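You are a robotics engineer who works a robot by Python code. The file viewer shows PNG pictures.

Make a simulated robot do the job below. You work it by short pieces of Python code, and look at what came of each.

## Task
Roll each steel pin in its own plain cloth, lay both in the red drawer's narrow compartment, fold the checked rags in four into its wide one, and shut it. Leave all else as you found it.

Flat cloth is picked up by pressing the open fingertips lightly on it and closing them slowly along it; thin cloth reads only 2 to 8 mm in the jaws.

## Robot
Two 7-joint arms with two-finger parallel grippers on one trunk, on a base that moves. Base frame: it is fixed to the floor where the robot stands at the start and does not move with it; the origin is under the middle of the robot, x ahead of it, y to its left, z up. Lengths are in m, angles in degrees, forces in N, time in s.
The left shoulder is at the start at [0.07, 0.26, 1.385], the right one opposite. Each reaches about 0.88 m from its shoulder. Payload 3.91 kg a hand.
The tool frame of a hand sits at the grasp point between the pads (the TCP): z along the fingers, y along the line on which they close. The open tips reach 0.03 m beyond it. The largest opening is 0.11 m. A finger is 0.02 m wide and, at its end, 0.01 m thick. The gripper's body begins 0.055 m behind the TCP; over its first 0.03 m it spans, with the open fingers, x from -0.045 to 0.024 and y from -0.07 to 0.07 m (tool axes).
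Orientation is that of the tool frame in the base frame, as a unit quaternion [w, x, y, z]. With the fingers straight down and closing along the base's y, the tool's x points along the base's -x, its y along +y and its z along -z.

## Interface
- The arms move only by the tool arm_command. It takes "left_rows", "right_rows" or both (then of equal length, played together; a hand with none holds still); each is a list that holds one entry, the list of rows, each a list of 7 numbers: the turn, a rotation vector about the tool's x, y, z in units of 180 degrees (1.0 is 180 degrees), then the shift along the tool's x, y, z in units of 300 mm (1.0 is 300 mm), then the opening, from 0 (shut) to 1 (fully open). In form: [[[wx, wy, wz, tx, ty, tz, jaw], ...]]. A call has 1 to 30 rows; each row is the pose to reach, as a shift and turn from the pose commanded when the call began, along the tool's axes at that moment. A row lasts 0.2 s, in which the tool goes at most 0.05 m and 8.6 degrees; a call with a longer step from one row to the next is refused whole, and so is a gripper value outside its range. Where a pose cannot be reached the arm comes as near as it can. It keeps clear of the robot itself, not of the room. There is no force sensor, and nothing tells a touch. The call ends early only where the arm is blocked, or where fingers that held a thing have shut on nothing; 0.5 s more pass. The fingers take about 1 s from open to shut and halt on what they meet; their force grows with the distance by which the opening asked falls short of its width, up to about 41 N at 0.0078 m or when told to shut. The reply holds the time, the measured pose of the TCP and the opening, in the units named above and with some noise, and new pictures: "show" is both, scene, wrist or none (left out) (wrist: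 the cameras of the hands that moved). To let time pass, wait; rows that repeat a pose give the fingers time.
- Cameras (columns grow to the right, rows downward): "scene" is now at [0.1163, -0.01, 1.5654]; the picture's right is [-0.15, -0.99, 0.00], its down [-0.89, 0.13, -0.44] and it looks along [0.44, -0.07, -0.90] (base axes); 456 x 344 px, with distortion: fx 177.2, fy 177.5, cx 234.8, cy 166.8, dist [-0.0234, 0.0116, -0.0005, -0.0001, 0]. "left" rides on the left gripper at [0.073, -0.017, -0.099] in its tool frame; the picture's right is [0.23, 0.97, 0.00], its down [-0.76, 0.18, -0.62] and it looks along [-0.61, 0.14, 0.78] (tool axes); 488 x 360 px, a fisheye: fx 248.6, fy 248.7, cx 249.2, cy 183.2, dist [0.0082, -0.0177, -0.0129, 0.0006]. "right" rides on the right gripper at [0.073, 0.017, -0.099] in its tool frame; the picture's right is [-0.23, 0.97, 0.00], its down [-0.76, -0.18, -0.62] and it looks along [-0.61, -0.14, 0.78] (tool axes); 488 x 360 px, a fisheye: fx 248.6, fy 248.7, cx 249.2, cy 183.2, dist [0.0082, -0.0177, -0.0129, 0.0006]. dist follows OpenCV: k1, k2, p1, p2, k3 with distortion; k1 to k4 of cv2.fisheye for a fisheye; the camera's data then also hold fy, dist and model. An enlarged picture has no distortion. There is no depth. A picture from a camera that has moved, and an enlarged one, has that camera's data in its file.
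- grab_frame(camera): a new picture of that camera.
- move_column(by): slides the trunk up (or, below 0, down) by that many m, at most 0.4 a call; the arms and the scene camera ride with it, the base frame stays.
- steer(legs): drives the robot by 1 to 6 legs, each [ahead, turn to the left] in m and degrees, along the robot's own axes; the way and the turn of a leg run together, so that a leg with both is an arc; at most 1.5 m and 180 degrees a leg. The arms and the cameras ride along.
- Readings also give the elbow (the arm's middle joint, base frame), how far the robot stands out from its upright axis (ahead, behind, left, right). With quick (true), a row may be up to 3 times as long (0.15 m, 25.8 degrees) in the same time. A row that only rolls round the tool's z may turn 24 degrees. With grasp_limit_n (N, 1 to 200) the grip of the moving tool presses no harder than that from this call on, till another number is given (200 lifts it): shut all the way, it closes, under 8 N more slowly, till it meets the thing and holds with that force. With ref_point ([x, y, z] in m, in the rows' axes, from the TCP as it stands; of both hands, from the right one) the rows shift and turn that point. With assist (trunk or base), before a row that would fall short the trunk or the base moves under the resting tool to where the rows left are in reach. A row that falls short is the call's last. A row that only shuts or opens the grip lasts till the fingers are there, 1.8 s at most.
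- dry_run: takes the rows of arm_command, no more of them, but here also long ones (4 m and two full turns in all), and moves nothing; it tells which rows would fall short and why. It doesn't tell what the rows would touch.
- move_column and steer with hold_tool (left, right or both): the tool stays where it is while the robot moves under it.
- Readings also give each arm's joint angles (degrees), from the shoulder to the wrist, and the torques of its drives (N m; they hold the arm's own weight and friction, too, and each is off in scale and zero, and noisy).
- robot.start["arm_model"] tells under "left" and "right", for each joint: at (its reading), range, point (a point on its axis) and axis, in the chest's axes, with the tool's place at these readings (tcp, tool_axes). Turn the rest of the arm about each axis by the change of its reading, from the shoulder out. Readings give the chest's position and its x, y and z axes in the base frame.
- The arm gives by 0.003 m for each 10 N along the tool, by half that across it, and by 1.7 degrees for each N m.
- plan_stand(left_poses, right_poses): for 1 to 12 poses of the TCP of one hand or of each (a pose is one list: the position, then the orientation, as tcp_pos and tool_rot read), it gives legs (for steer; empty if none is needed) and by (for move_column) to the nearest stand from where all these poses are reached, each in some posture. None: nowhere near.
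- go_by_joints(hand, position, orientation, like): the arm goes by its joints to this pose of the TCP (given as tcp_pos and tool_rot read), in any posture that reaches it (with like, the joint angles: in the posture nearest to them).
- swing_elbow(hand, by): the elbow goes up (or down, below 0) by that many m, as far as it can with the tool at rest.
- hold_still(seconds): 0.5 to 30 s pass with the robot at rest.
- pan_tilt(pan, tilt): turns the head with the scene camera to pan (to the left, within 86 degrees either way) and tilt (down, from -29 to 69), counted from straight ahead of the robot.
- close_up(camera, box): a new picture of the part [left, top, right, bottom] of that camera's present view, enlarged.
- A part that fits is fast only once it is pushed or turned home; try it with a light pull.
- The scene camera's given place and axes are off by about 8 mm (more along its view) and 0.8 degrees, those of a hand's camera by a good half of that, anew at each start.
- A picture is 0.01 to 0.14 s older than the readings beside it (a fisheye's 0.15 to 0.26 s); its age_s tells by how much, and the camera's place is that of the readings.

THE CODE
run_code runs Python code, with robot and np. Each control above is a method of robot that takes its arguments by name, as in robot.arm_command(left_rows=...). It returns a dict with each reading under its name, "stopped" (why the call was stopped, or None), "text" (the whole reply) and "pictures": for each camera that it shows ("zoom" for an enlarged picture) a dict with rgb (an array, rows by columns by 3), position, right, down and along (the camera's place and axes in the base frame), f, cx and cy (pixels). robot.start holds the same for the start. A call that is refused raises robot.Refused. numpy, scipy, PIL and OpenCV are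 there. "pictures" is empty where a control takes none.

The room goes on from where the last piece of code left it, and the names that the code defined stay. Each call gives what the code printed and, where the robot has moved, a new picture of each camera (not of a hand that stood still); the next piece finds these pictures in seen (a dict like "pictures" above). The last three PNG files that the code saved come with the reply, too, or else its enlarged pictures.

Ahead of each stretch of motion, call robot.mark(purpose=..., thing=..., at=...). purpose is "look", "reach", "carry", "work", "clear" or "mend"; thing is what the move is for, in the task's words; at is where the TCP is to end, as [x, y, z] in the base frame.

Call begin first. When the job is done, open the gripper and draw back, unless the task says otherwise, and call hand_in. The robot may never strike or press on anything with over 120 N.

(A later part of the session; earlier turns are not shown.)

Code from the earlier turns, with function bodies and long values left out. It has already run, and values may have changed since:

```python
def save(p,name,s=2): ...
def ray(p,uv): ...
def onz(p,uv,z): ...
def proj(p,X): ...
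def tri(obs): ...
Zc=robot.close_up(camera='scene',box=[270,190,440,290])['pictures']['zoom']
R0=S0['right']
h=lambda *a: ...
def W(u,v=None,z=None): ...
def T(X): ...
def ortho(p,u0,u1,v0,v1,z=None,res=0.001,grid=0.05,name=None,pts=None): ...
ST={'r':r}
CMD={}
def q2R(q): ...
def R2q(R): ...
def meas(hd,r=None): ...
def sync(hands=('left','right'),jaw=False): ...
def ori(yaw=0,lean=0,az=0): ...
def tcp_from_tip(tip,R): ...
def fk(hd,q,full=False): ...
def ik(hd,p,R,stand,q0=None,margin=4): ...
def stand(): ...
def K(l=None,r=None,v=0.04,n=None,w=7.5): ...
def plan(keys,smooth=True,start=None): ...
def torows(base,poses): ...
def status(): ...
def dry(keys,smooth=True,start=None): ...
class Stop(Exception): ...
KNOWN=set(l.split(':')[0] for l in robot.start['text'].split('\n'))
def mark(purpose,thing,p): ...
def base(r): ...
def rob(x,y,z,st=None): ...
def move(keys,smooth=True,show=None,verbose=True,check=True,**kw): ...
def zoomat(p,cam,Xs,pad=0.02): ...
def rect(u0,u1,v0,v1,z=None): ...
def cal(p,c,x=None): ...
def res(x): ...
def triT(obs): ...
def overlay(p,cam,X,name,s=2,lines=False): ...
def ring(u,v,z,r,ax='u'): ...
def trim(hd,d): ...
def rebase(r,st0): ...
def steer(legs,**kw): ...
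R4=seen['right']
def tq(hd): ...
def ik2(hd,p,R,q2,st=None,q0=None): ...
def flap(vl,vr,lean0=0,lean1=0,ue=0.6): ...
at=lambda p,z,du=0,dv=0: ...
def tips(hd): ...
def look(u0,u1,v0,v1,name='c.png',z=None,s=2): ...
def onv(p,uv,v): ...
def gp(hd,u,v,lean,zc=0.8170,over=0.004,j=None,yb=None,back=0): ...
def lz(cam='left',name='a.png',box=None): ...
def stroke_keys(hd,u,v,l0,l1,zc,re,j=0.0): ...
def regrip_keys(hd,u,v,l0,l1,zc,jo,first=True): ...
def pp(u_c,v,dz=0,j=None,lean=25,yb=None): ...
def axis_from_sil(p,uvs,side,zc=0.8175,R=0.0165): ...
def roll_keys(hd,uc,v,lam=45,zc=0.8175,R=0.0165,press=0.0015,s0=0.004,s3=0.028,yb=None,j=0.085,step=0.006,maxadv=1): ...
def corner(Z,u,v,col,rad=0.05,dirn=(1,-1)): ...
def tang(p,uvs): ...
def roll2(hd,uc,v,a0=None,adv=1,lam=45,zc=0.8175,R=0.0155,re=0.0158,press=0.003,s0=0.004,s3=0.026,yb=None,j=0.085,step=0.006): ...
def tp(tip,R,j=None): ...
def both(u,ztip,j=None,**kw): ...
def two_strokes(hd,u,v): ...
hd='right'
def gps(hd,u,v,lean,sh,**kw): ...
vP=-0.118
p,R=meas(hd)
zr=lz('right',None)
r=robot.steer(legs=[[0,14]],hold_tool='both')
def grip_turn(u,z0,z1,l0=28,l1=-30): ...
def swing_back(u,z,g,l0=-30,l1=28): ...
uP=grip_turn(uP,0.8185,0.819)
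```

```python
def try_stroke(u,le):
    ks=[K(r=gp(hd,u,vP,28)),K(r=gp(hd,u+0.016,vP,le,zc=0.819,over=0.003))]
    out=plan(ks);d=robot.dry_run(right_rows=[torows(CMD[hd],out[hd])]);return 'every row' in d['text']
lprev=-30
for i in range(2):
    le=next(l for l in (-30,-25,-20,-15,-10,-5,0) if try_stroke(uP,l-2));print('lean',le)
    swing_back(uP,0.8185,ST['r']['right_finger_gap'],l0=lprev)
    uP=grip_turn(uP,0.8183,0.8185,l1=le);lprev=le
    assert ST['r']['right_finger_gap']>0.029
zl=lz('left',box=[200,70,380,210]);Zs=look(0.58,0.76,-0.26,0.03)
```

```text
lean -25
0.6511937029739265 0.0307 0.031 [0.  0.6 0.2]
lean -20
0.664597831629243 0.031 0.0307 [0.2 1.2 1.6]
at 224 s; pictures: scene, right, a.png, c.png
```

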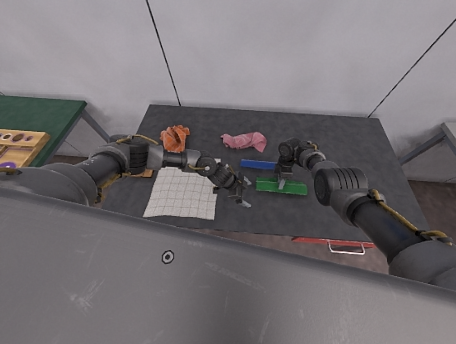

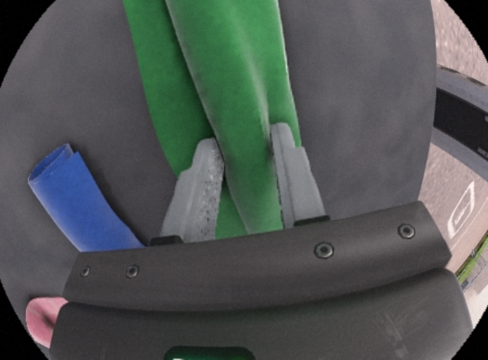

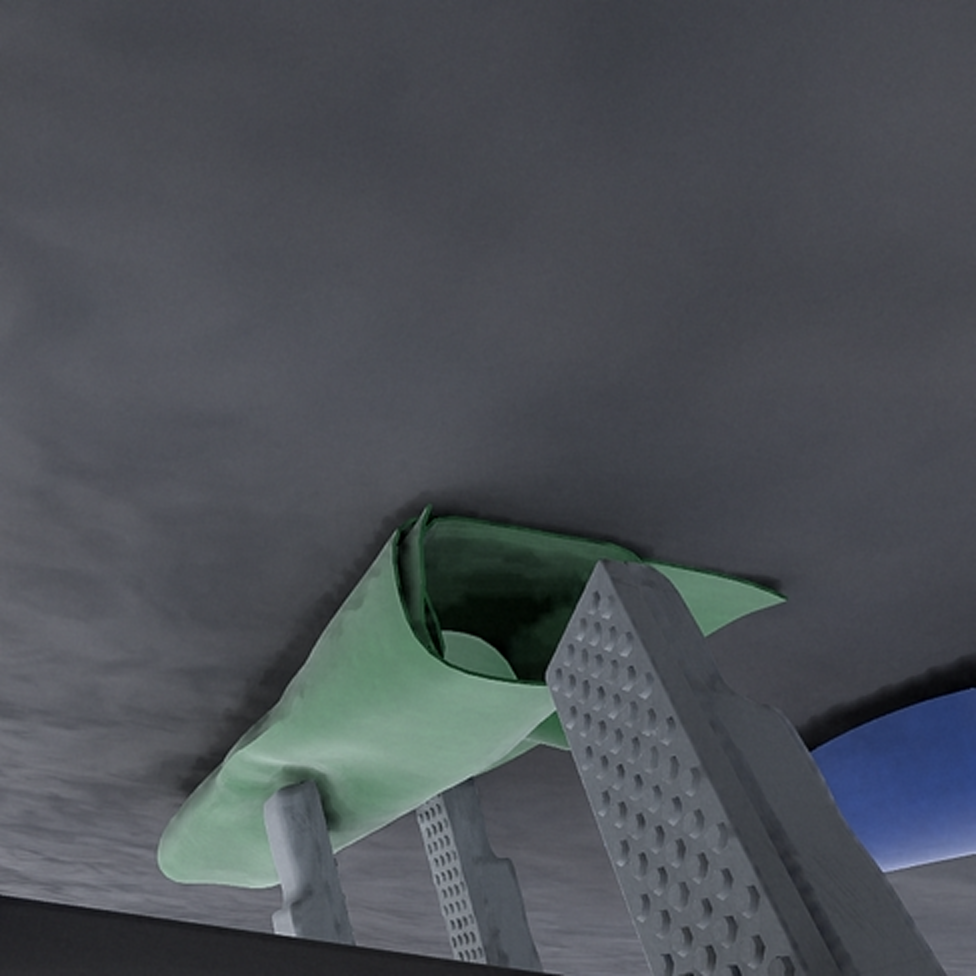

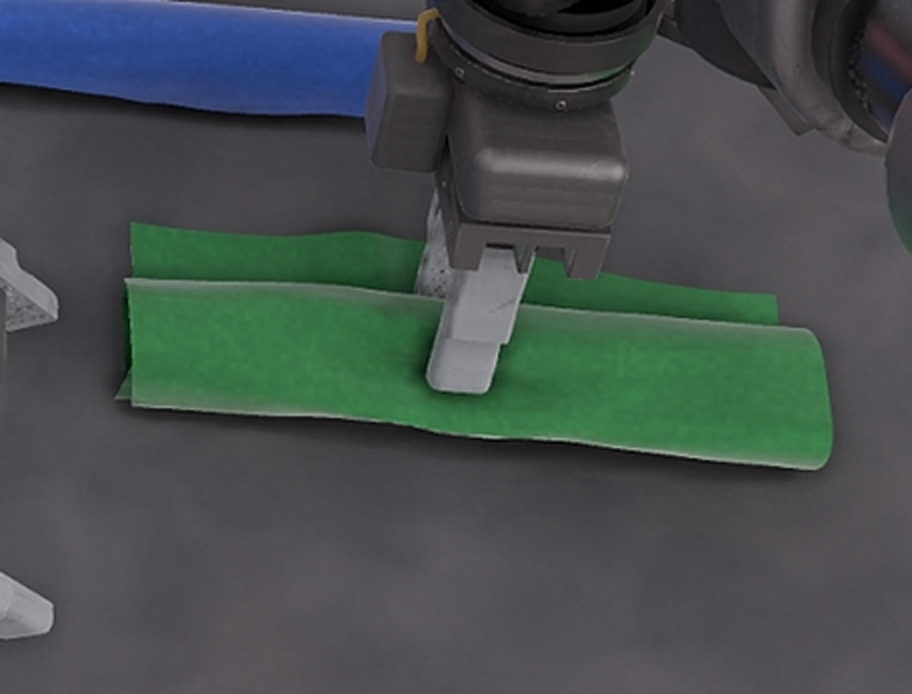

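```python
def grip_turn(u,z0,z1,l0=28,l1=-30,k=1):
    move([K(r=gp(hd,u,vP,l0,zc=z0,over=0.003,j=0.0))],check=False,grasp_limit_n=25,verbose=False);g0=ST['r']['right_finger_gap']
    fs=np.linspace(0,1,int(np.ceil((l0-l1)/7.6))+1)[1:];a=0.016*np.radians(l0-l1)*k
    move([K(r=gp(hd,u+a*f,vP,l0+(l1-l0)*f,zc=z0+(z1-z0)*f,over=0.003,j=0.0)) for f in fs],smooth=False,verbose=False)
    print(u+a,g0,ST['r']['right_finger_gap'],((meas(hd)[0]-CMD[hd][0])*1000).round(1));return u+a
trim('right',(0,0.0008,0.0008))
for i in range(2):
    swing_back(uP,0.818,ST['r']['right_finger_gap'],l0=lprev)
    uP=grip_turn(uP,0.8178,0.8178,l1=-22,k=0.2);lprev=-22
    assert ST['r']['right_finger_gap']>0.029
zl=lz('left',box=[200,70,380,210]);Zs=look(0.58,0.76,-0.26,0.03)
```

```text
0.667390358432434 0.031 0.031 [-0.2  1.9  0.8]
0.670182885235625 0.0313 0.0313 [-0.4  0.7  0.5]
at 241 s; pictures: scene, right, a.png, c.png
```

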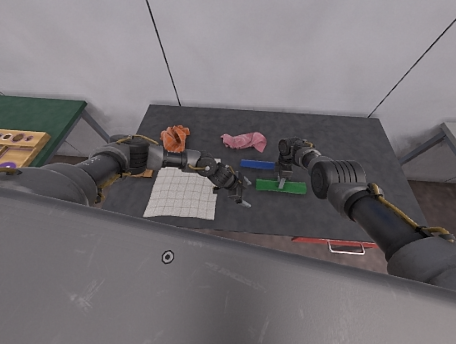

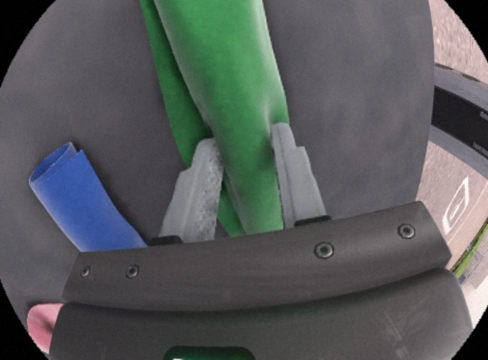

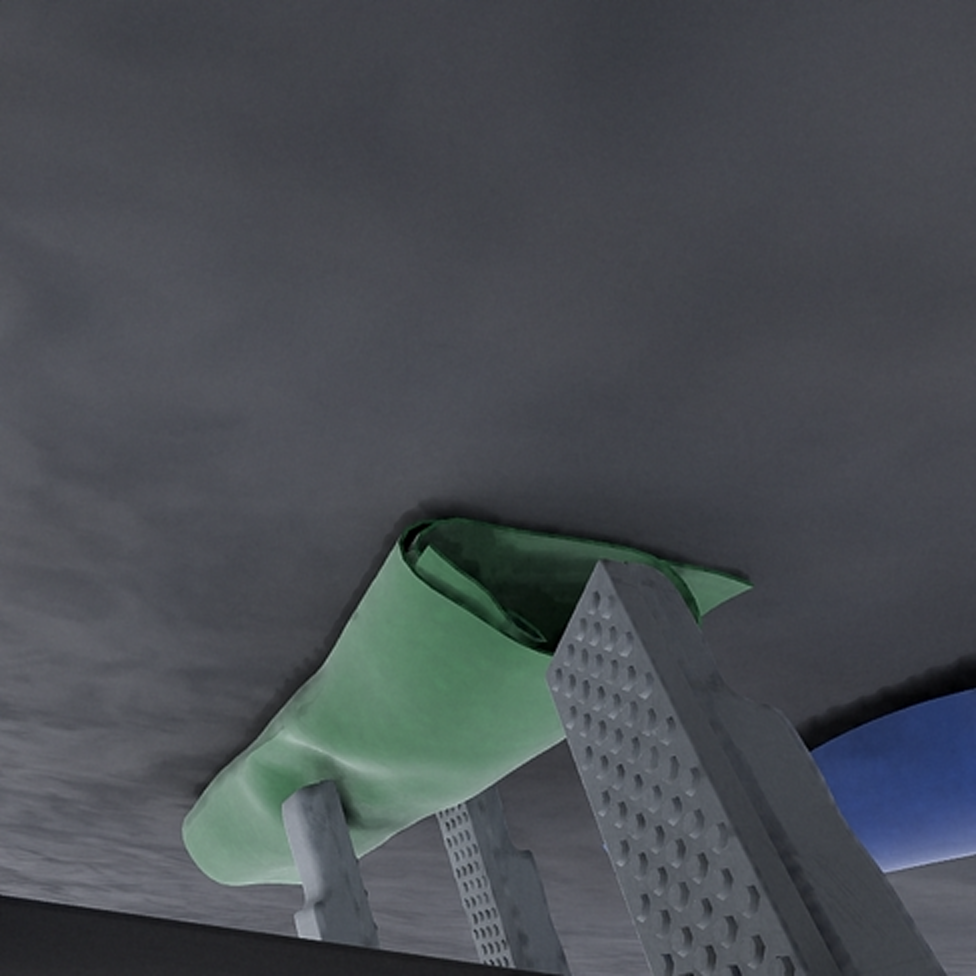

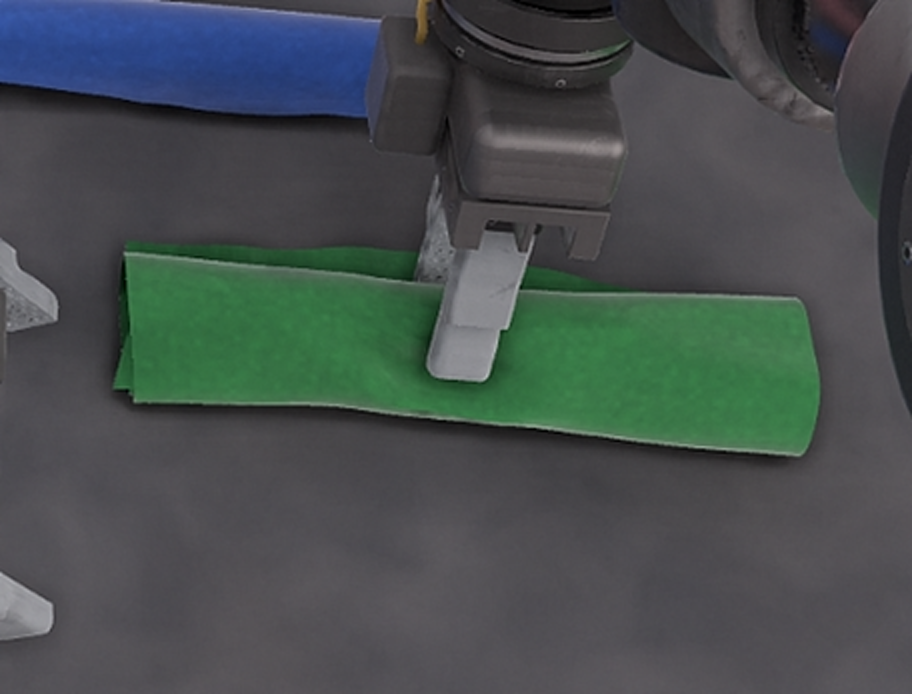

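```python
for i in range(2):
    le=next(l for l in (-22,-18,-14,-10,-5,0) if try_stroke(uP-0.005,l-2));print('lean',le)
    swing_back(uP,0.818,ST['r']['right_finger_gap'],l0=lprev)
    uP=grip_turn(uP,0.8176,0.8176,l1=le,k=0.75);lprev=le
    assert ST['r']['right_finger_gap']>0.029
zl=lz('left',box=[220,70,400,210]);Zs=look(0.58,0.76,-0.26,0.03)
```

```text
lean -18
0.6798171027066336 0.0313 0.0313 [0.2 0.2 0.5]
lean -18
0.6894513201776423 0.0313 0.0313 [0.5 0.1 0.6]
at 253 s; pictures: scene, right, a.png, c.png
```

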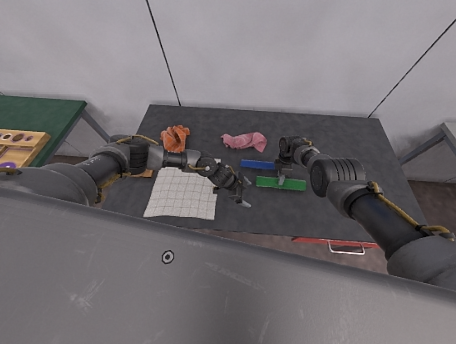

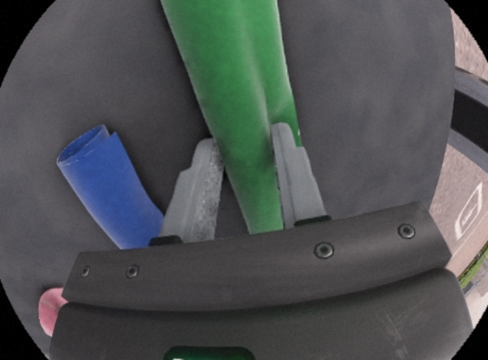

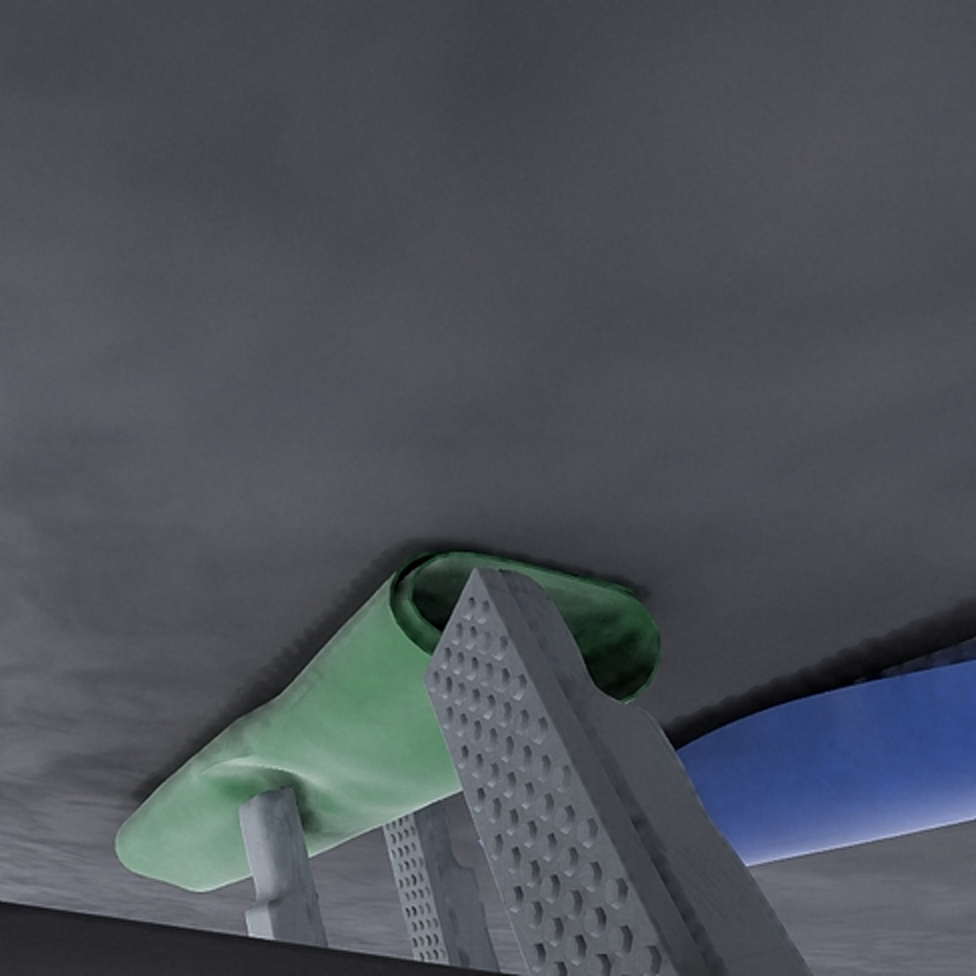

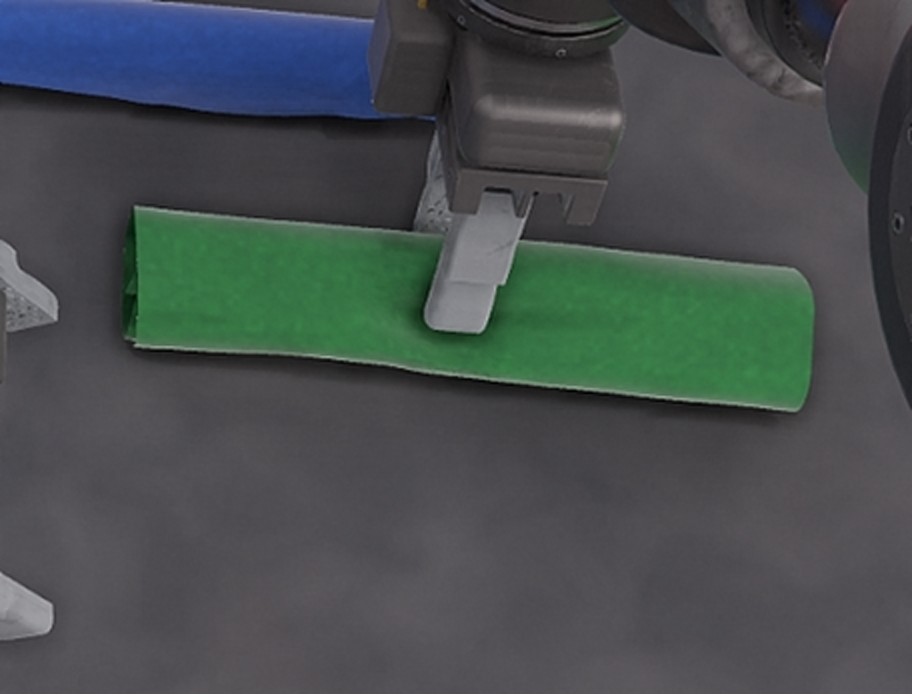

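```python
print('green ends',T(onz(Zs,[h(136,207),h(134,345),h(800,270),h(800,410)],0.815)))
Zh=look(0.35,0.45,-0.72,-0.18,name='a.png',z=0.69)
save(R4,'b.png')
for zc in (1.43,1.33,1.28):
  for u in (0.39,0.25,0.08):
    print(zc,u,ik('right',(u,-0.45,0.705),ori(90,50,0),stand()[:3]+(zc,)))
```

```text
green ends [[ 0.7099 -0.0077  0.815 ]
 [ 0.6546 -0.0074  0.815 ]
 [ 0.7018 -0.2483  0.815 ]
 [ 0.6467 -0.2412  0.815 ]]
1.43 0.39 (array([ -9.,  36., -44.,  43.,  21.,  24., -37.]), 0.0, 0.0, array([ 0.146, -0.383,  1.111]))
1.43 0.25 (array([-22.,  33., -36.,  37.,  27.,  38., -38.]), 0.0, 0.0, array([ 0.078, -0.359,  1.117]))
1.43 0.08 (array([-26.,  26., -12.,  10.,   0.,  66., -67.]), 0.0113, 2.9, array([ 0.062, -0.327,  1.108]))
1.33 0.39 (array([-24.,  52., -39.,  79.,  22.,   5., -38.]), 0.0, 0.0, array([ 0.088, -0.457,  1.091]))
1.33 0.25 (array([-37.,  52., -43.,  74.,  38.,  15., -34.]), 0.0, 0.0, array([ 0.031, -0.448,  1.117]))
1.33 0.08 (array([-47.,  39., -38.,  49.,  52.,  39., -25.]), 0.0, 0.0, array([-0.032, -0.379,  1.105]))
1.28 0.39 (array([-30.,  58., -35.,  91.,  23.,  -1., -37.]), 0.0, 0.0, array([ 0.077, -0.484,  1.082]))
1.28 0.25 (array([-45.,  59., -41.,  87.,  42.,  10., -35.]), 0.0, 0.0, array([ 0.028, -0.477,  1.112]))
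1.28 0.08 (array([-50.,  49., -54.,  62.,  66.,  25., -20.]), 0.0, 0.0, array([-0.024, -0.428,  1.097]))
at 253 s; pictures: a.png, b.png
```

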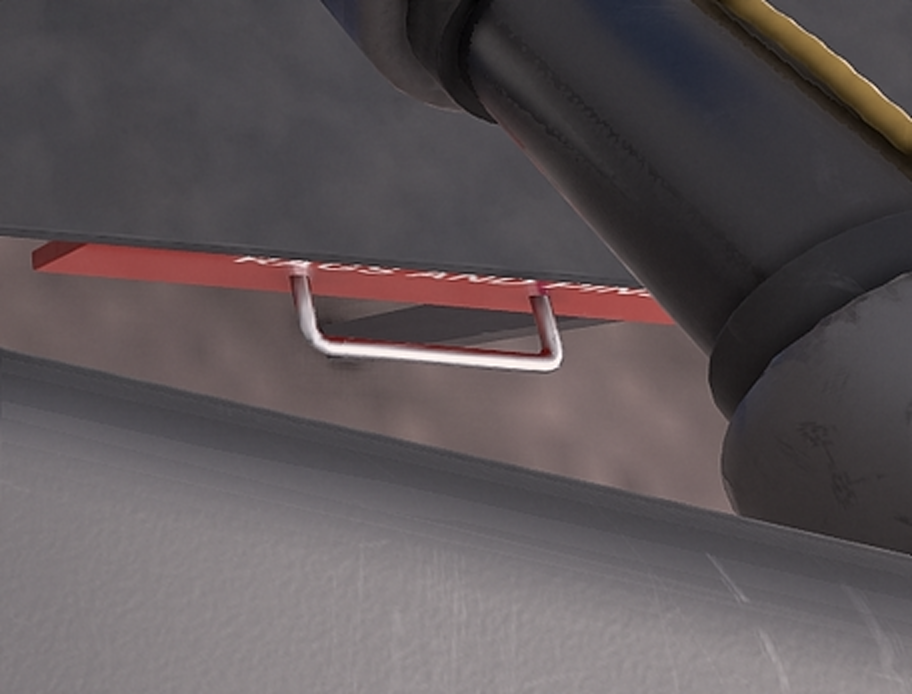

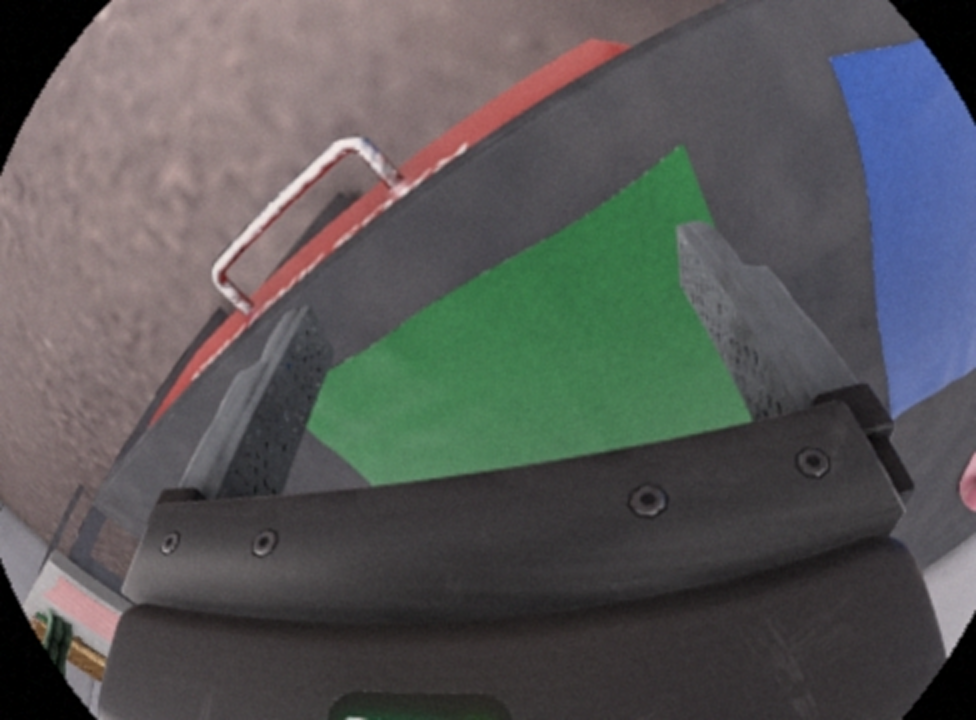

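```python
hL=triT([(Zh,h(322,346)),(cal(R4,'right'),h(352,145)),(cal(R0,'right'),h(672,315)),(cal(Zc,'scene'),h(283,440))])
hR=triT([(Zh,h(553,362)),(cal(R4,'right'),h(219,273)),(cal(R0,'right'),h(482,421)),(cal(Zc,'scene'),h(468,472))]);print(hL,hR)
HC=(hL[0]+hR[0])/2
RH=ori(90,50,0)
mark('clear','green roll',(0.68,-0.13,0.89))
move([K(r=gps(hd,uP,vP,lprev,0.002,zc=0.8185,over=0.003,j=0.044),n=2)],check=False,verbose=False)
pre=HC+RH.apply([0,0,-0.018-0.07])
ks=[K(r=gp(hd,uP,vP,-10,back=0.035,j=0.05),l=(CMD['left'][0]+[0,0.02,0.03],)),K(r=((0.50,-0.36,0.91),ori(90,25,0),0.04),l=((0.58,0.22,0.99),ori(-60,10,-90),0.04)),K(r=(pre+[0,0,0.10],RH,0.04))]
mark('reach','red drawer',HC)
move(ks)
def column(by,**kw): st0=stand();return rebase(robot.move_column(by=by,**kw),st0)
Zs=look(0.6,0.82,-0.27,0.1)
column(-0.10)
p=robot.grab_frame(camera='right')['pictures']['right'];overlay(p,'right',[hL[0],hR[0],HC],'a.png')
```

```text
(array([ 0.3994, -0.3773,  0.6918]), [0.0019, 0.003, 0.0016, 0.0013]) (array([ 0.4007, -0.531 ,  0.6841]), [0.002, 0.0013, 0.0027, 0.0022])
DRY 17 right hand would fall short: row 10, 11, 12, 13, 14, 15 (row 10: the arm would meet the robot's body; short by 0.021 m and 2.0 degrees; another posture of the arm reaches the last pose; with assist the robot looks for a place from which the rows are in reach)
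Traceback (most recent call last):
  File "code71", line 11, in <module>
    move(ks)
    ~~~~^^^^
  File "code11", line 10, in move
    print('DRY',n,d['text'][:900]);raise Stop('dry')
                                   ^^^^^^^^^^^^^^^^^
Stop: dry
at 254 s; pictures: scene, right
```

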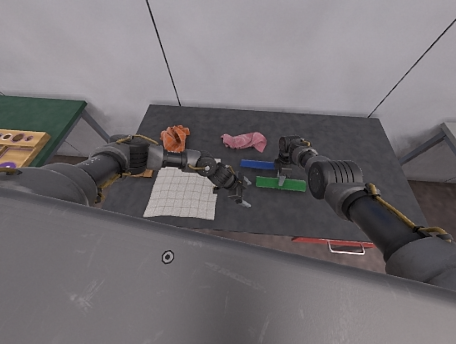

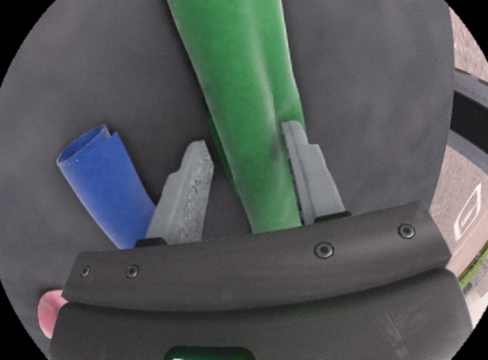

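```python
HC=np.array([0.400,-0.454,0.689]);pre=HC+RH.apply([0,0,-0.018-0.07])
def ok(keys,smooth=True):
    out=plan(keys,smooth);n=len(next(iter(out.values())));idx=np.unique(np.round(np.linspace(0,n-1,min(n,30))).astype(int))
    d=robot.dry_run(**{hd_+'_rows':[torows(CMD[hd_],[out[hd_][i] for i in idx])] for hd_ in out});return 'every row' in d['text']
k0=K(r=gp(hd,uP,vP,-10,back=0.035,j=0.05),l=(CMD['left'][0]+[0,0.02,0.03],))
LW=((0.58,0.22,0.99),ori(-60,10,-90),0.04)
for mid in (((0.56,-0.28,0.88),ori(90,30,0)),((0.56,-0.36,0.88),ori(90,40,0)),((0.58,-0.25,0.885),ori(90,45,0)),((0.5,-0.36,0.875),ori(90,25,0))):
    ks=[k0,K(r=mid+(0.04,),l=LW),K(r=((0.37,-0.454,0.87),RH)),K(r=(pre+[0,0,0.10],RH,0.04))]
    print(mid[0],ok(ks))
```

```text
(0.56, -0.28, 0.88) True
(0.56, -0.36, 0.88) True
(0.58, -0.25, 0.885) True
(0.5, -0.36, 0.875) True
at 254 s; pictures: scene
```

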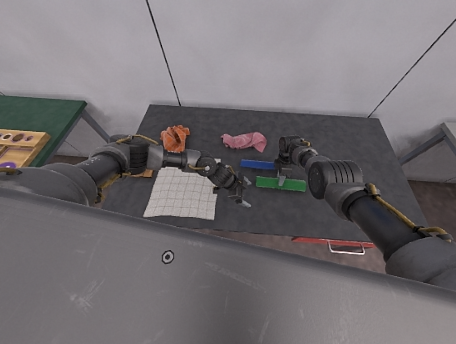

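```python
ks=[k0,K(r=((0.56,-0.28,0.885),ori(90,30,0),0.04),l=LW),K(r=((0.39,-0.45,0.87),RH)),K(r=(pre+[0,0,0.10],RH,0.04))]
move(ks)
def column(by,**kw): st0=stand();return rebase(robot.move_column(by=by,**kw),st0)
column(-0.10)
Zs=look(0.6,0.82,-0.27,0.1)
p=robot.grab_frame(camera='right')['pictures']['right'];overlay(p,'right',[hL[0],hR[0],HC],'a.png')
```

```text
left: p[0.5794 0.2203 0.9897] err[-0.6  0.3 -0.3] 0.5deg gap 0.0403 q[65.4, 38.3, -95.6, 118.0, -69.2, -25.6, 111.9] el[0.59 0.5  1.29]
 right: p[ 0.3341 -0.457   0.8451] err[ 1.5 -3.  -0.5] 0.5deg gap 0.0415 q[-43.0, 31.4, 15.3, 88.6, -19.4, 6.9, -64.8] el[-0.02 -0.36  1.18]
 t 258.4 stand [ 0.1708  0.081  -7.9048  1.4285]
 left: p[0.5791 0.22   0.8909] err[-0.5 -0.  -0.3] 0.5deg gap 0.0403 q[65.9, 38.2, -96.4, 118.0, -68.6, -25.5, 112.0] el[0.59 0.5  1.2 ]
 right: p[ 0.3339 -0.4565  0.7458] err[ 1.8 -2.5 -1. ] 0.5deg gap 0.0415 q[-42.7, 30.7, 16.2, 88.5, -20.5, 6.7, -65.6] el[-0.02 -0.36  1.07]
 t 260.2 stand [ 0.1704  0.081  -7.9048  1.3297]
at 260 s; pictures: scene, right, left, c.png, a.png
```

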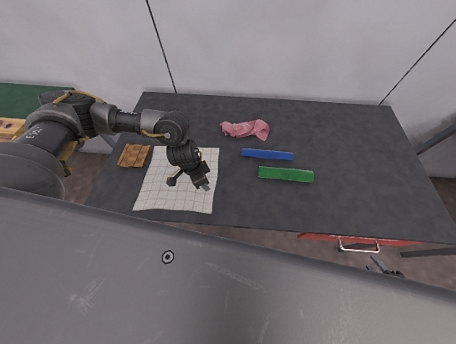

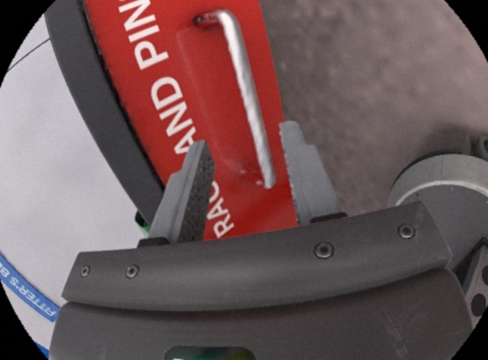

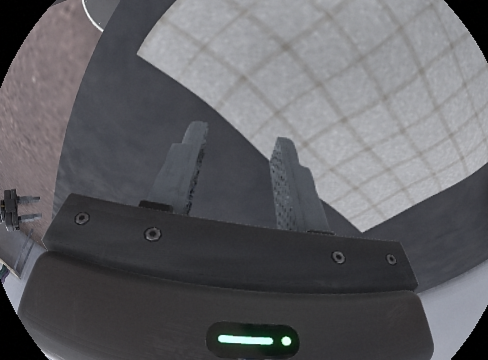

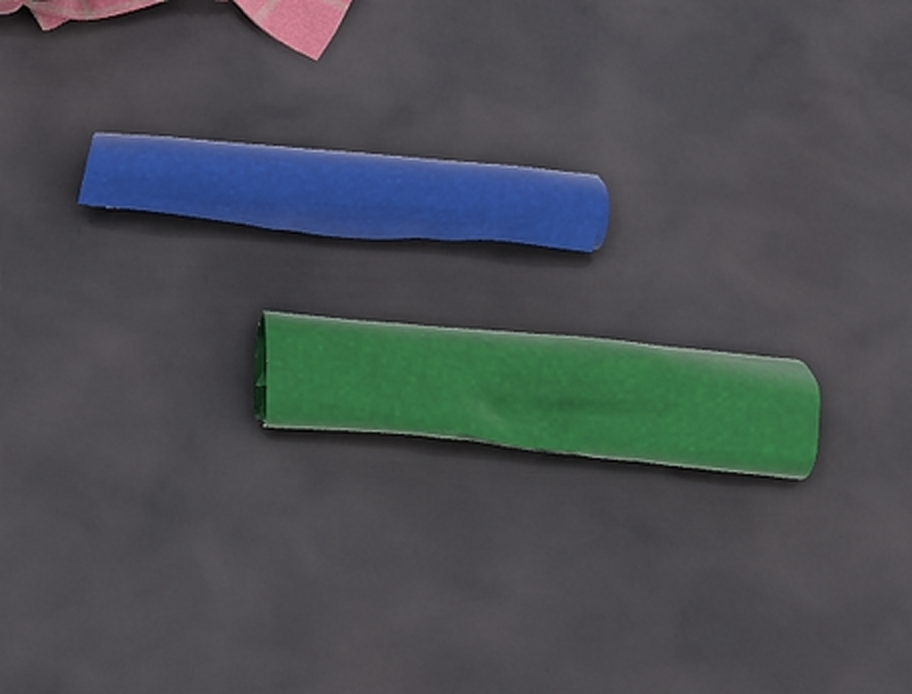

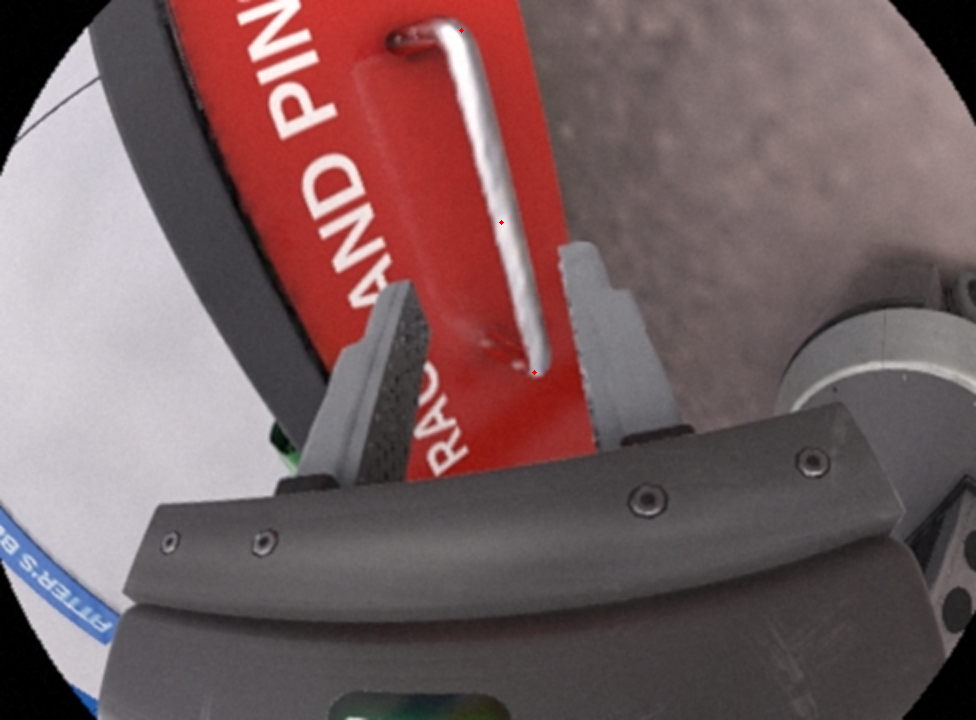

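```python
trim('right',(0.0015,-0.0025,-0.0008))
G=HC+RH.apply([0,0,-0.016])
move([K(r=(G,RH,0.034),v=0.02)],verbose=False)
move([K(r=(None,None,0.0))],check=False,grasp_limit_n=200)
mark('work','red drawer',G-[0.3,0,0])
def pull(d,v=0.025):
    move([K(r=(G-[d,0,0],),v=v)],verbose=False,smooth=False);e=(meas('right')[0]-CMD['right'][0])*1000
    print(d,e.round(1),ST['r']['right_finger_gap'],tq('right'));return e[0]
move([K(r=(G-[0.015,0,0],),v=0.008),K(r=(G-[0.2,0,0],),v=0.025)],show='wrist');print(tq('right'))
```

```text
left: p[0.5789 0.2192 0.8907] err[-0.6 -0.8 -0.5] 0.5deg gap 0.0403 q[65.9, 38.1, -96.4, 118.0, -68.6, -25.5, 112.0] el[0.59 0.5  1.2 ]
 right: p[ 0.3871 -0.4536  0.6966] err[-0.6  0.4 -2.7] 0.6deg gap 0.0118 q[-30.1, 29.8, 9.2, 76.4, -20.1, 7.1, -69.1] el[ 0.04 -0.36  1.03]
 t 262.1 stand [ 0.1704  0.08   -7.9174  1.3295]
 left: p[0.5788 0.2197 0.8907] err[-0.7 -0.3 -0.5] 0.5deg gap 0.0403 q[65.9, 38.1, -96.4, 117.9, -68.6, -25.5, 112.0] el[0.59 0.5  1.2 ]
 right: p[ 0.1894 -0.4523  0.6966] err[ 1.6  1.7 -2.7] 1.0deg gap 0.0118 q[-48.8, 29.0, 12.2, 69.5, -16.0, 30.8, -72.6] el[-0.05 -0.34  1.09]
 t 264.6 stand [ 0.1701  0.0808 -7.9157  1.3297]
[-8.31 11.22  9.57  1.28  2.43  0.79 -0.04]
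at 265 s; pictures: scene, right
```

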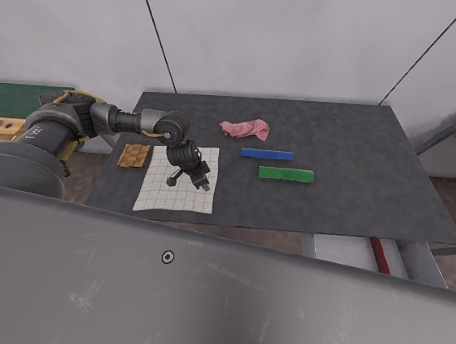

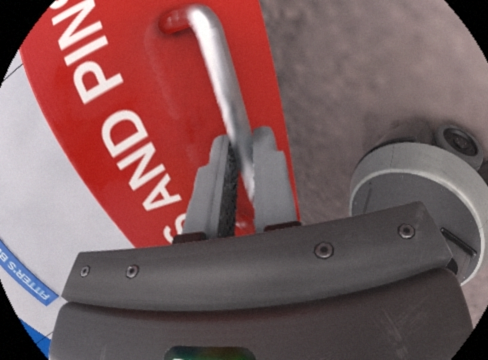

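```python
G=G+[0,0.001,-0.0025]
for d in (0.25,0.28,0.30,0.32,0.34):
    if not ok([K(r=(G-[d,0,0],))]): print('reach');break
    e=pull(d,v=0.012)
    if e>4: break
Zd=look(0.36,0.46,-0.72,-0.18,name='a.png',z=0.66)
```

```text
0.25 [ 2.6  1.  -0.3] 0.0118 [-10.3    9.34   6.63  -0.42   1.71   0.15  -0.03]
0.28 [ 2.8  1.2 -0.3] 0.0118 [-11.11   9.7    7.47  -1.3    2.     0.14  -0.04]
0.3 [ 2.3  1.4 -0.3] 0.0118 [-11.06   9.51   6.83  -1.51   1.87   0.24  -0.04]
0.32 [ 2.6  1.5 -0.3] 0.0118 [-11.42  10.61   7.31  -1.61   2.11   0.13  -0.02]
0.34 [ 2.5  1.5 -0.3] 0.0118 [-11.34  11.35   7.14  -2.61   1.92   0.11  -0.03]
at 269 s; pictures: scene, right, a.png
```

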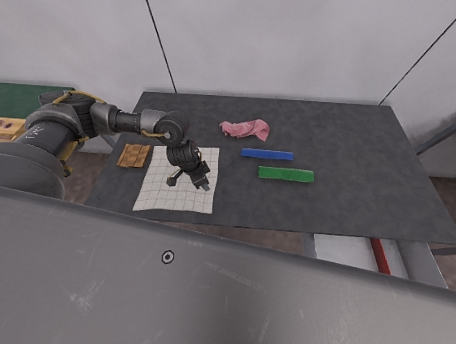

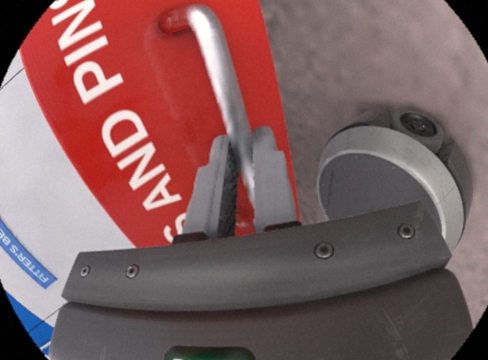

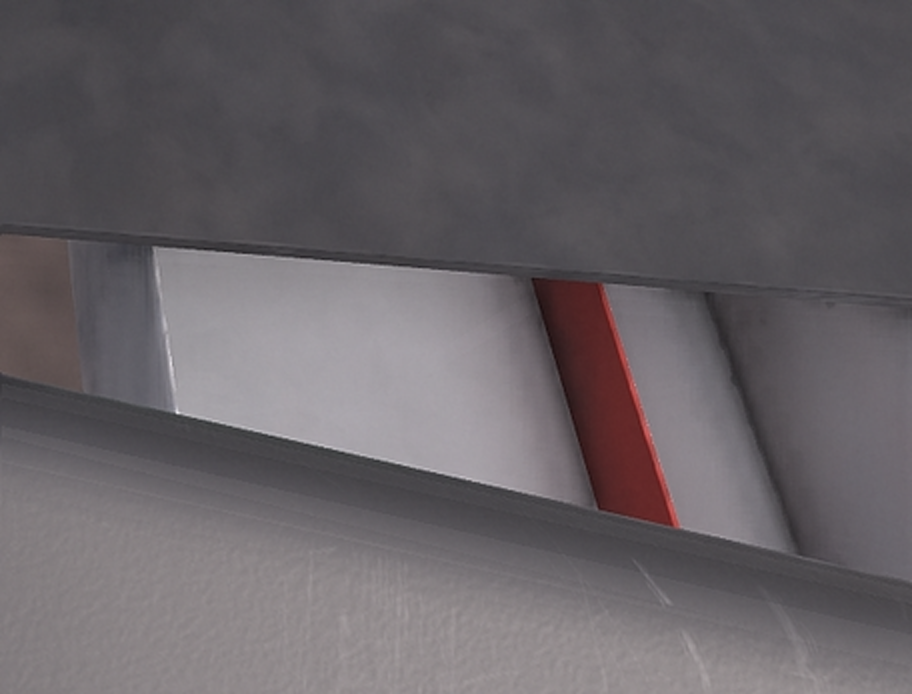

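```python
mark('clear','red drawer',(0.22,-0.58,0.87))
p0=CMD['right'][0]
move([K(r=(p0+[0.002,0,0],None,0.034),n=2)],check=False,verbose=False)
ks=[K(r=(p0+RH.apply([0,0,-0.045]),)),K(r=((0.0,-0.5,0.82),ori(90,35,0),0.05)),K(r=((0.10,-0.55,0.87),ori(90,15,0))),K(r=((0.25,-0.60,0.87),ori(90,0,0),0.075))]
r=move(ks,show='wrist');Rd=cal(r['pictures']['right'],'right');save(Rd,'a.png')
```

```text
left: p[0.5801 0.2197 0.8897] err[ 0.5 -0.3 -1.5] 0.5deg gap 0.0403 q[65.9, 38.2, -96.4, 117.9, -68.6, -25.5, 111.9] el[0.59 0.5  1.2 ]
 right: p[ 0.2516 -0.6004  0.8691] err[ 1.6 -0.4 -0.9] 0.1deg gap 0.0747 q[-49.6, 60.9, 37.0, 92.3, -74.4, -19.1, -28.7] el[ 0.05 -0.51  1.2 ]
 t 273.4 stand [ 0.1714  0.0806 -7.9229  1.3293]
at 273 s; pictures: scene, right, a.png
```

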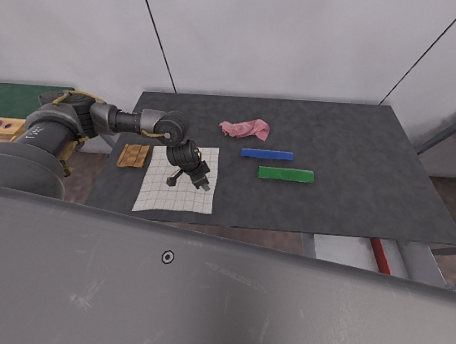

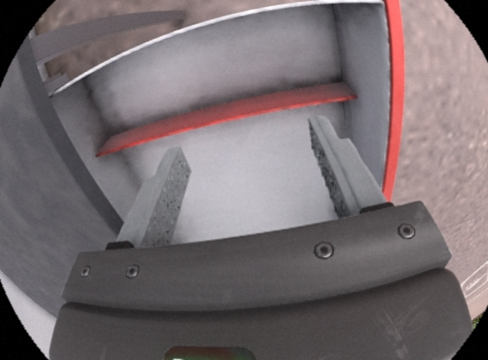

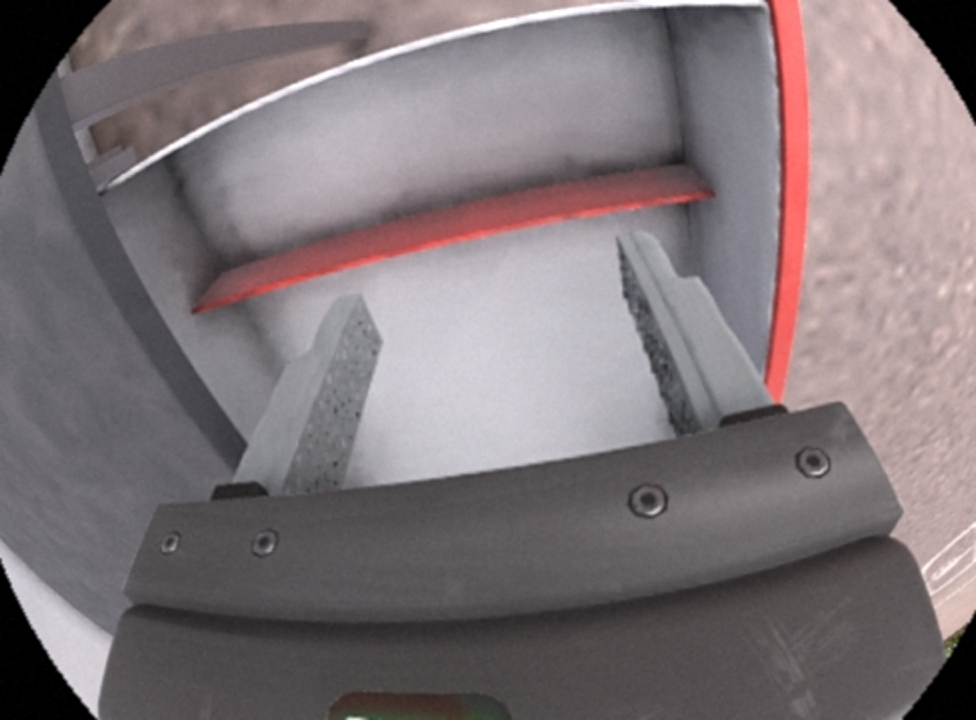

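```python
def line_u(obs):
    A=[];b=[]
    for p,uvs in obs:
        o=T(p['position'])
        for d in T(ray(p,np.array(uvs)/2)):
            n=np.array([d[2],-d[1]]);n/=np.linalg.norm(n);A.append(n);b.append(n@o[1:])
    A=np.array(A);b=np.array(b);x=np.linalg.lstsq(A,b,rcond=None)[0];return x,(A@x-b).round(4)
print('div top',line_u([(Rd,[(195,311),(450,243),(714,194)]),(Zd,[(603,283),(678,527)])]))
print('div bot',line_u([(Rd,[(228,272),(450,207),(684,166)]),(Zd,[(533,279),(598,510)])]))
for z in (0.625,0.635,0.645):
    print(z,'R wall bottom',T(onz(Zd,[h(706,293),h(800,555)],z))[:,1],'div',T(onz(Zd,[h(533,279),h(598,510)],z))[:,1],T(onz(Rd,[h(228,272),h(684,166)],z))[:,:2].ravel())
Sd=cal(seen['scene'],'scene')
print('R wall top',line_u([(Rd,[(100,190),(450,35),(765,3)]),(Sd,[(426*2,243*2),(444*2,287*2)])]))
for z in (0.74,0.755,0.77): print(z,'L wall top',T(onz(Zd,[h(155,247),h(176,412)],z))[:,1],'R top',T(onz(Rd,[h(100,190),h(450,35),h(765,3)],z))[:,:2].ravel())
```

```text
div top (array([-0.5562,  0.6863]), array([-0.0027,  0.0012,  0.0015, -0.001 ,  0.001 ]))
div bot (array([-0.5564,  0.6232]), array([-0.002 , -0.0003,  0.0023, -0.001 ,  0.001 ]))
0.625 R wall bottom [-0.675  -0.6741] div [-0.5563 -0.5539] [ 0.4962 -0.559   0.1241 -0.5545]
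0.635 R wall bottom [-0.6665 -0.6656] div [-0.5491 -0.5467] [ 0.4886 -0.5623  0.1273 -0.558 ]
0.645 R wall bottom [-0.658 -0.657] div [-0.5419 -0.5396] [ 0.4809 -0.5656  0.1305 -0.5614]
R wall top (array([-0.6752,  0.7575]), array([-0.0021,  0.0003,  0.0017, -0.0031,  0.0032]))
0.74 L wall top [-0.2446 -0.2426] R top [ 0.4717 -0.6778  0.2543 -0.6752  0.1078 -0.6737]
0.755 L wall top [-0.2383 -0.2363] R top [ 0.456  -0.6774  0.2529 -0.6749  0.1161 -0.6736]
0.77 L wall top [-0.232 -0.23 ] R top [ 0.4403 -0.6769  0.2516 -0.6747  0.1245 -0.6734]
at 273 s; pictures: none, as the robot has not moved
```

```python
vG=-0.125
RG=ori(90-1.8)
app=[K(r=((0.48,-0.36,0.875),RG,0.08)),K(r=((0.683,vG,0.872),RG,0.08)),K(r=((0.683,vG,0.8335),),v=0.015)]
def dpose(v,ztip,lean,u=0.272,yaw=180,j=None): return tp((u,v,ztip),ori(yaw,lean,-90),j)
carry=[K(r=((0.68,vG-0.01,0.875),)),K(r=((0.42,-0.42,0.88),ori(135))),K(r=dpose(-0.59,0.80,0)),K(r=dpose(-0.592,0.665,0)),K(r=dpose(-0.63,0.632,17))]
dry(app+carry)
mark('reach','green roll',(0.688,vG,0.8335))
r=move(app,show='wrist');save(r['pictures']['right'],'b.png')
```

```text
dry 48 : every row is in reach
 left: p[0.5797 0.2202 0.8899] err[ 0.2  0.2 -1.3] 0.5deg gap 0.0403 q[65.8, 38.2, -96.4, 117.9, -68.5, -25.5, 111.8] el[0.59 0.5  1.2 ]
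 right: p[ 0.6821 -0.1224  0.8327] err[-0.9  2.6 -0.8] 0.6deg gap 0.0806 q[70.0, 12.3, -103.0, 68.9, -67.0, -11.9, 49.8] el[ 0.54 -0.28  1.19]
 t 278.1 stand [ 0.1711  0.081  -7.9048  1.3296]
at 278 s; pictures: scene, right, b.png
```

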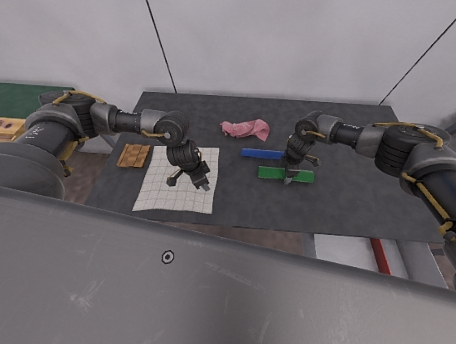

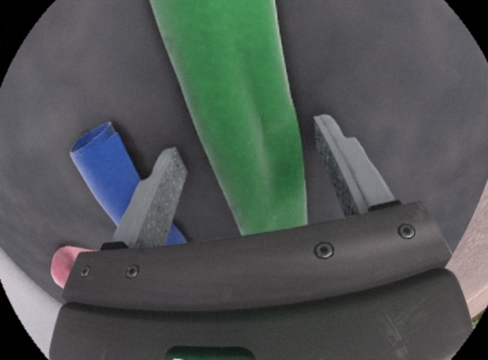

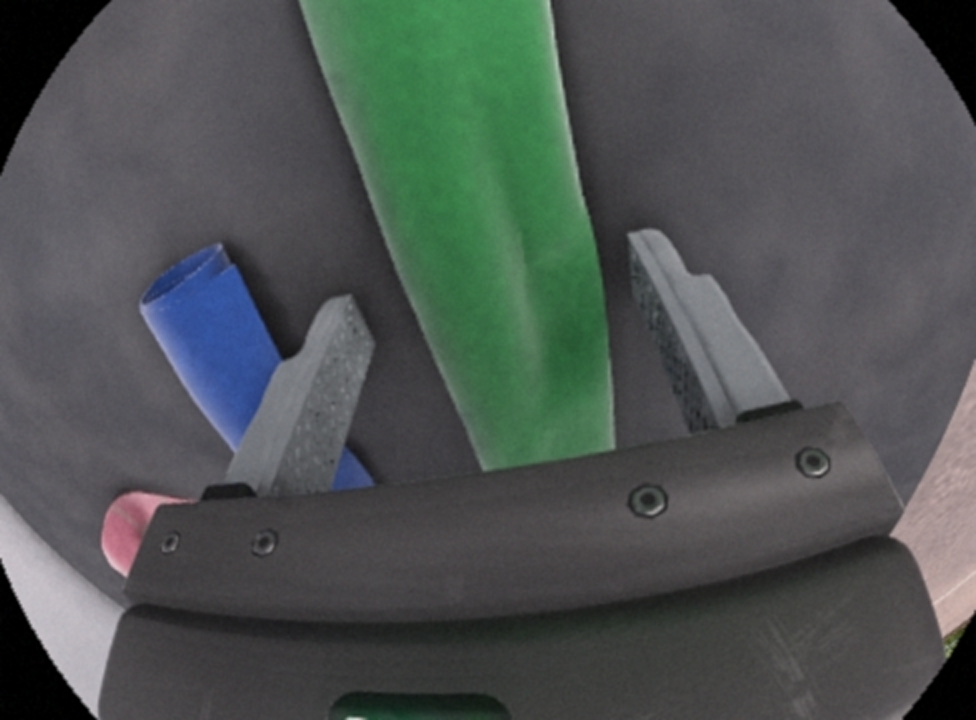

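```python
trim('right',(-0.0008,0.0024,-0.0006))
move([K(r=((0.688,-0.123,0.8328),None,0.034),n=5)],check=False,verbose=False)
move([K(r=(None,None,0.0))],check=False,grasp_limit_n=200)
mark('carry','green roll',dpose(-0.63,0.632,17)[0])
r=move([K(r=((0.687,-0.123,0.853),),v=0.006)],show='wrist');print(tq('right'))
save(r['pictures']['right'],'b.png');Zs=look(0.6,0.82,-0.27,0.1)
```

```text
left: p[0.5795 0.2201 0.89  ] err[-0.1  0.1 -1.2] 0.5deg gap 0.0403 q[65.8, 38.2, -96.4, 117.8, -68.5, -25.5, 111.8] el[0.59 0.5  1.2 ]
 right: p[ 0.6873 -0.1229  0.8322] err[-0.7  0.1 -0.6] 0.5deg gap 0.0322 q[70.0, 11.9, -103.1, 67.5, -66.6, -11.6, 48.9] el[ 0.55 -0.28  1.19]
 t 280.4 stand [ 0.1707  0.081  -7.9048  1.3296]
 left: p[0.5801 0.22   0.8898] err[ 0.5  0.1 -1.4] 0.5deg gap 0.0403 q[65.8, 38.2, -96.4, 117.9, -68.5, -25.5, 111.8] el[0.59 0.5  1.2 ]
 right: p[ 0.6868 -0.1229  0.8525] err[-0.2  0.1 -0.5] 0.5deg gap 0.0322 q[71.7, 13.0, -101.8, 71.1, -69.2, -11.9, 51.2] el[ 0.55 -0.29  1.21]
 t 281.6 stand [ 0.1716  0.0809 -7.9048  1.3296]
[22.84 -0.12  8.96  1.71 -0.03  0.01  0.02]
at 282 s; pictures: scene, right, b.png, c.png
```

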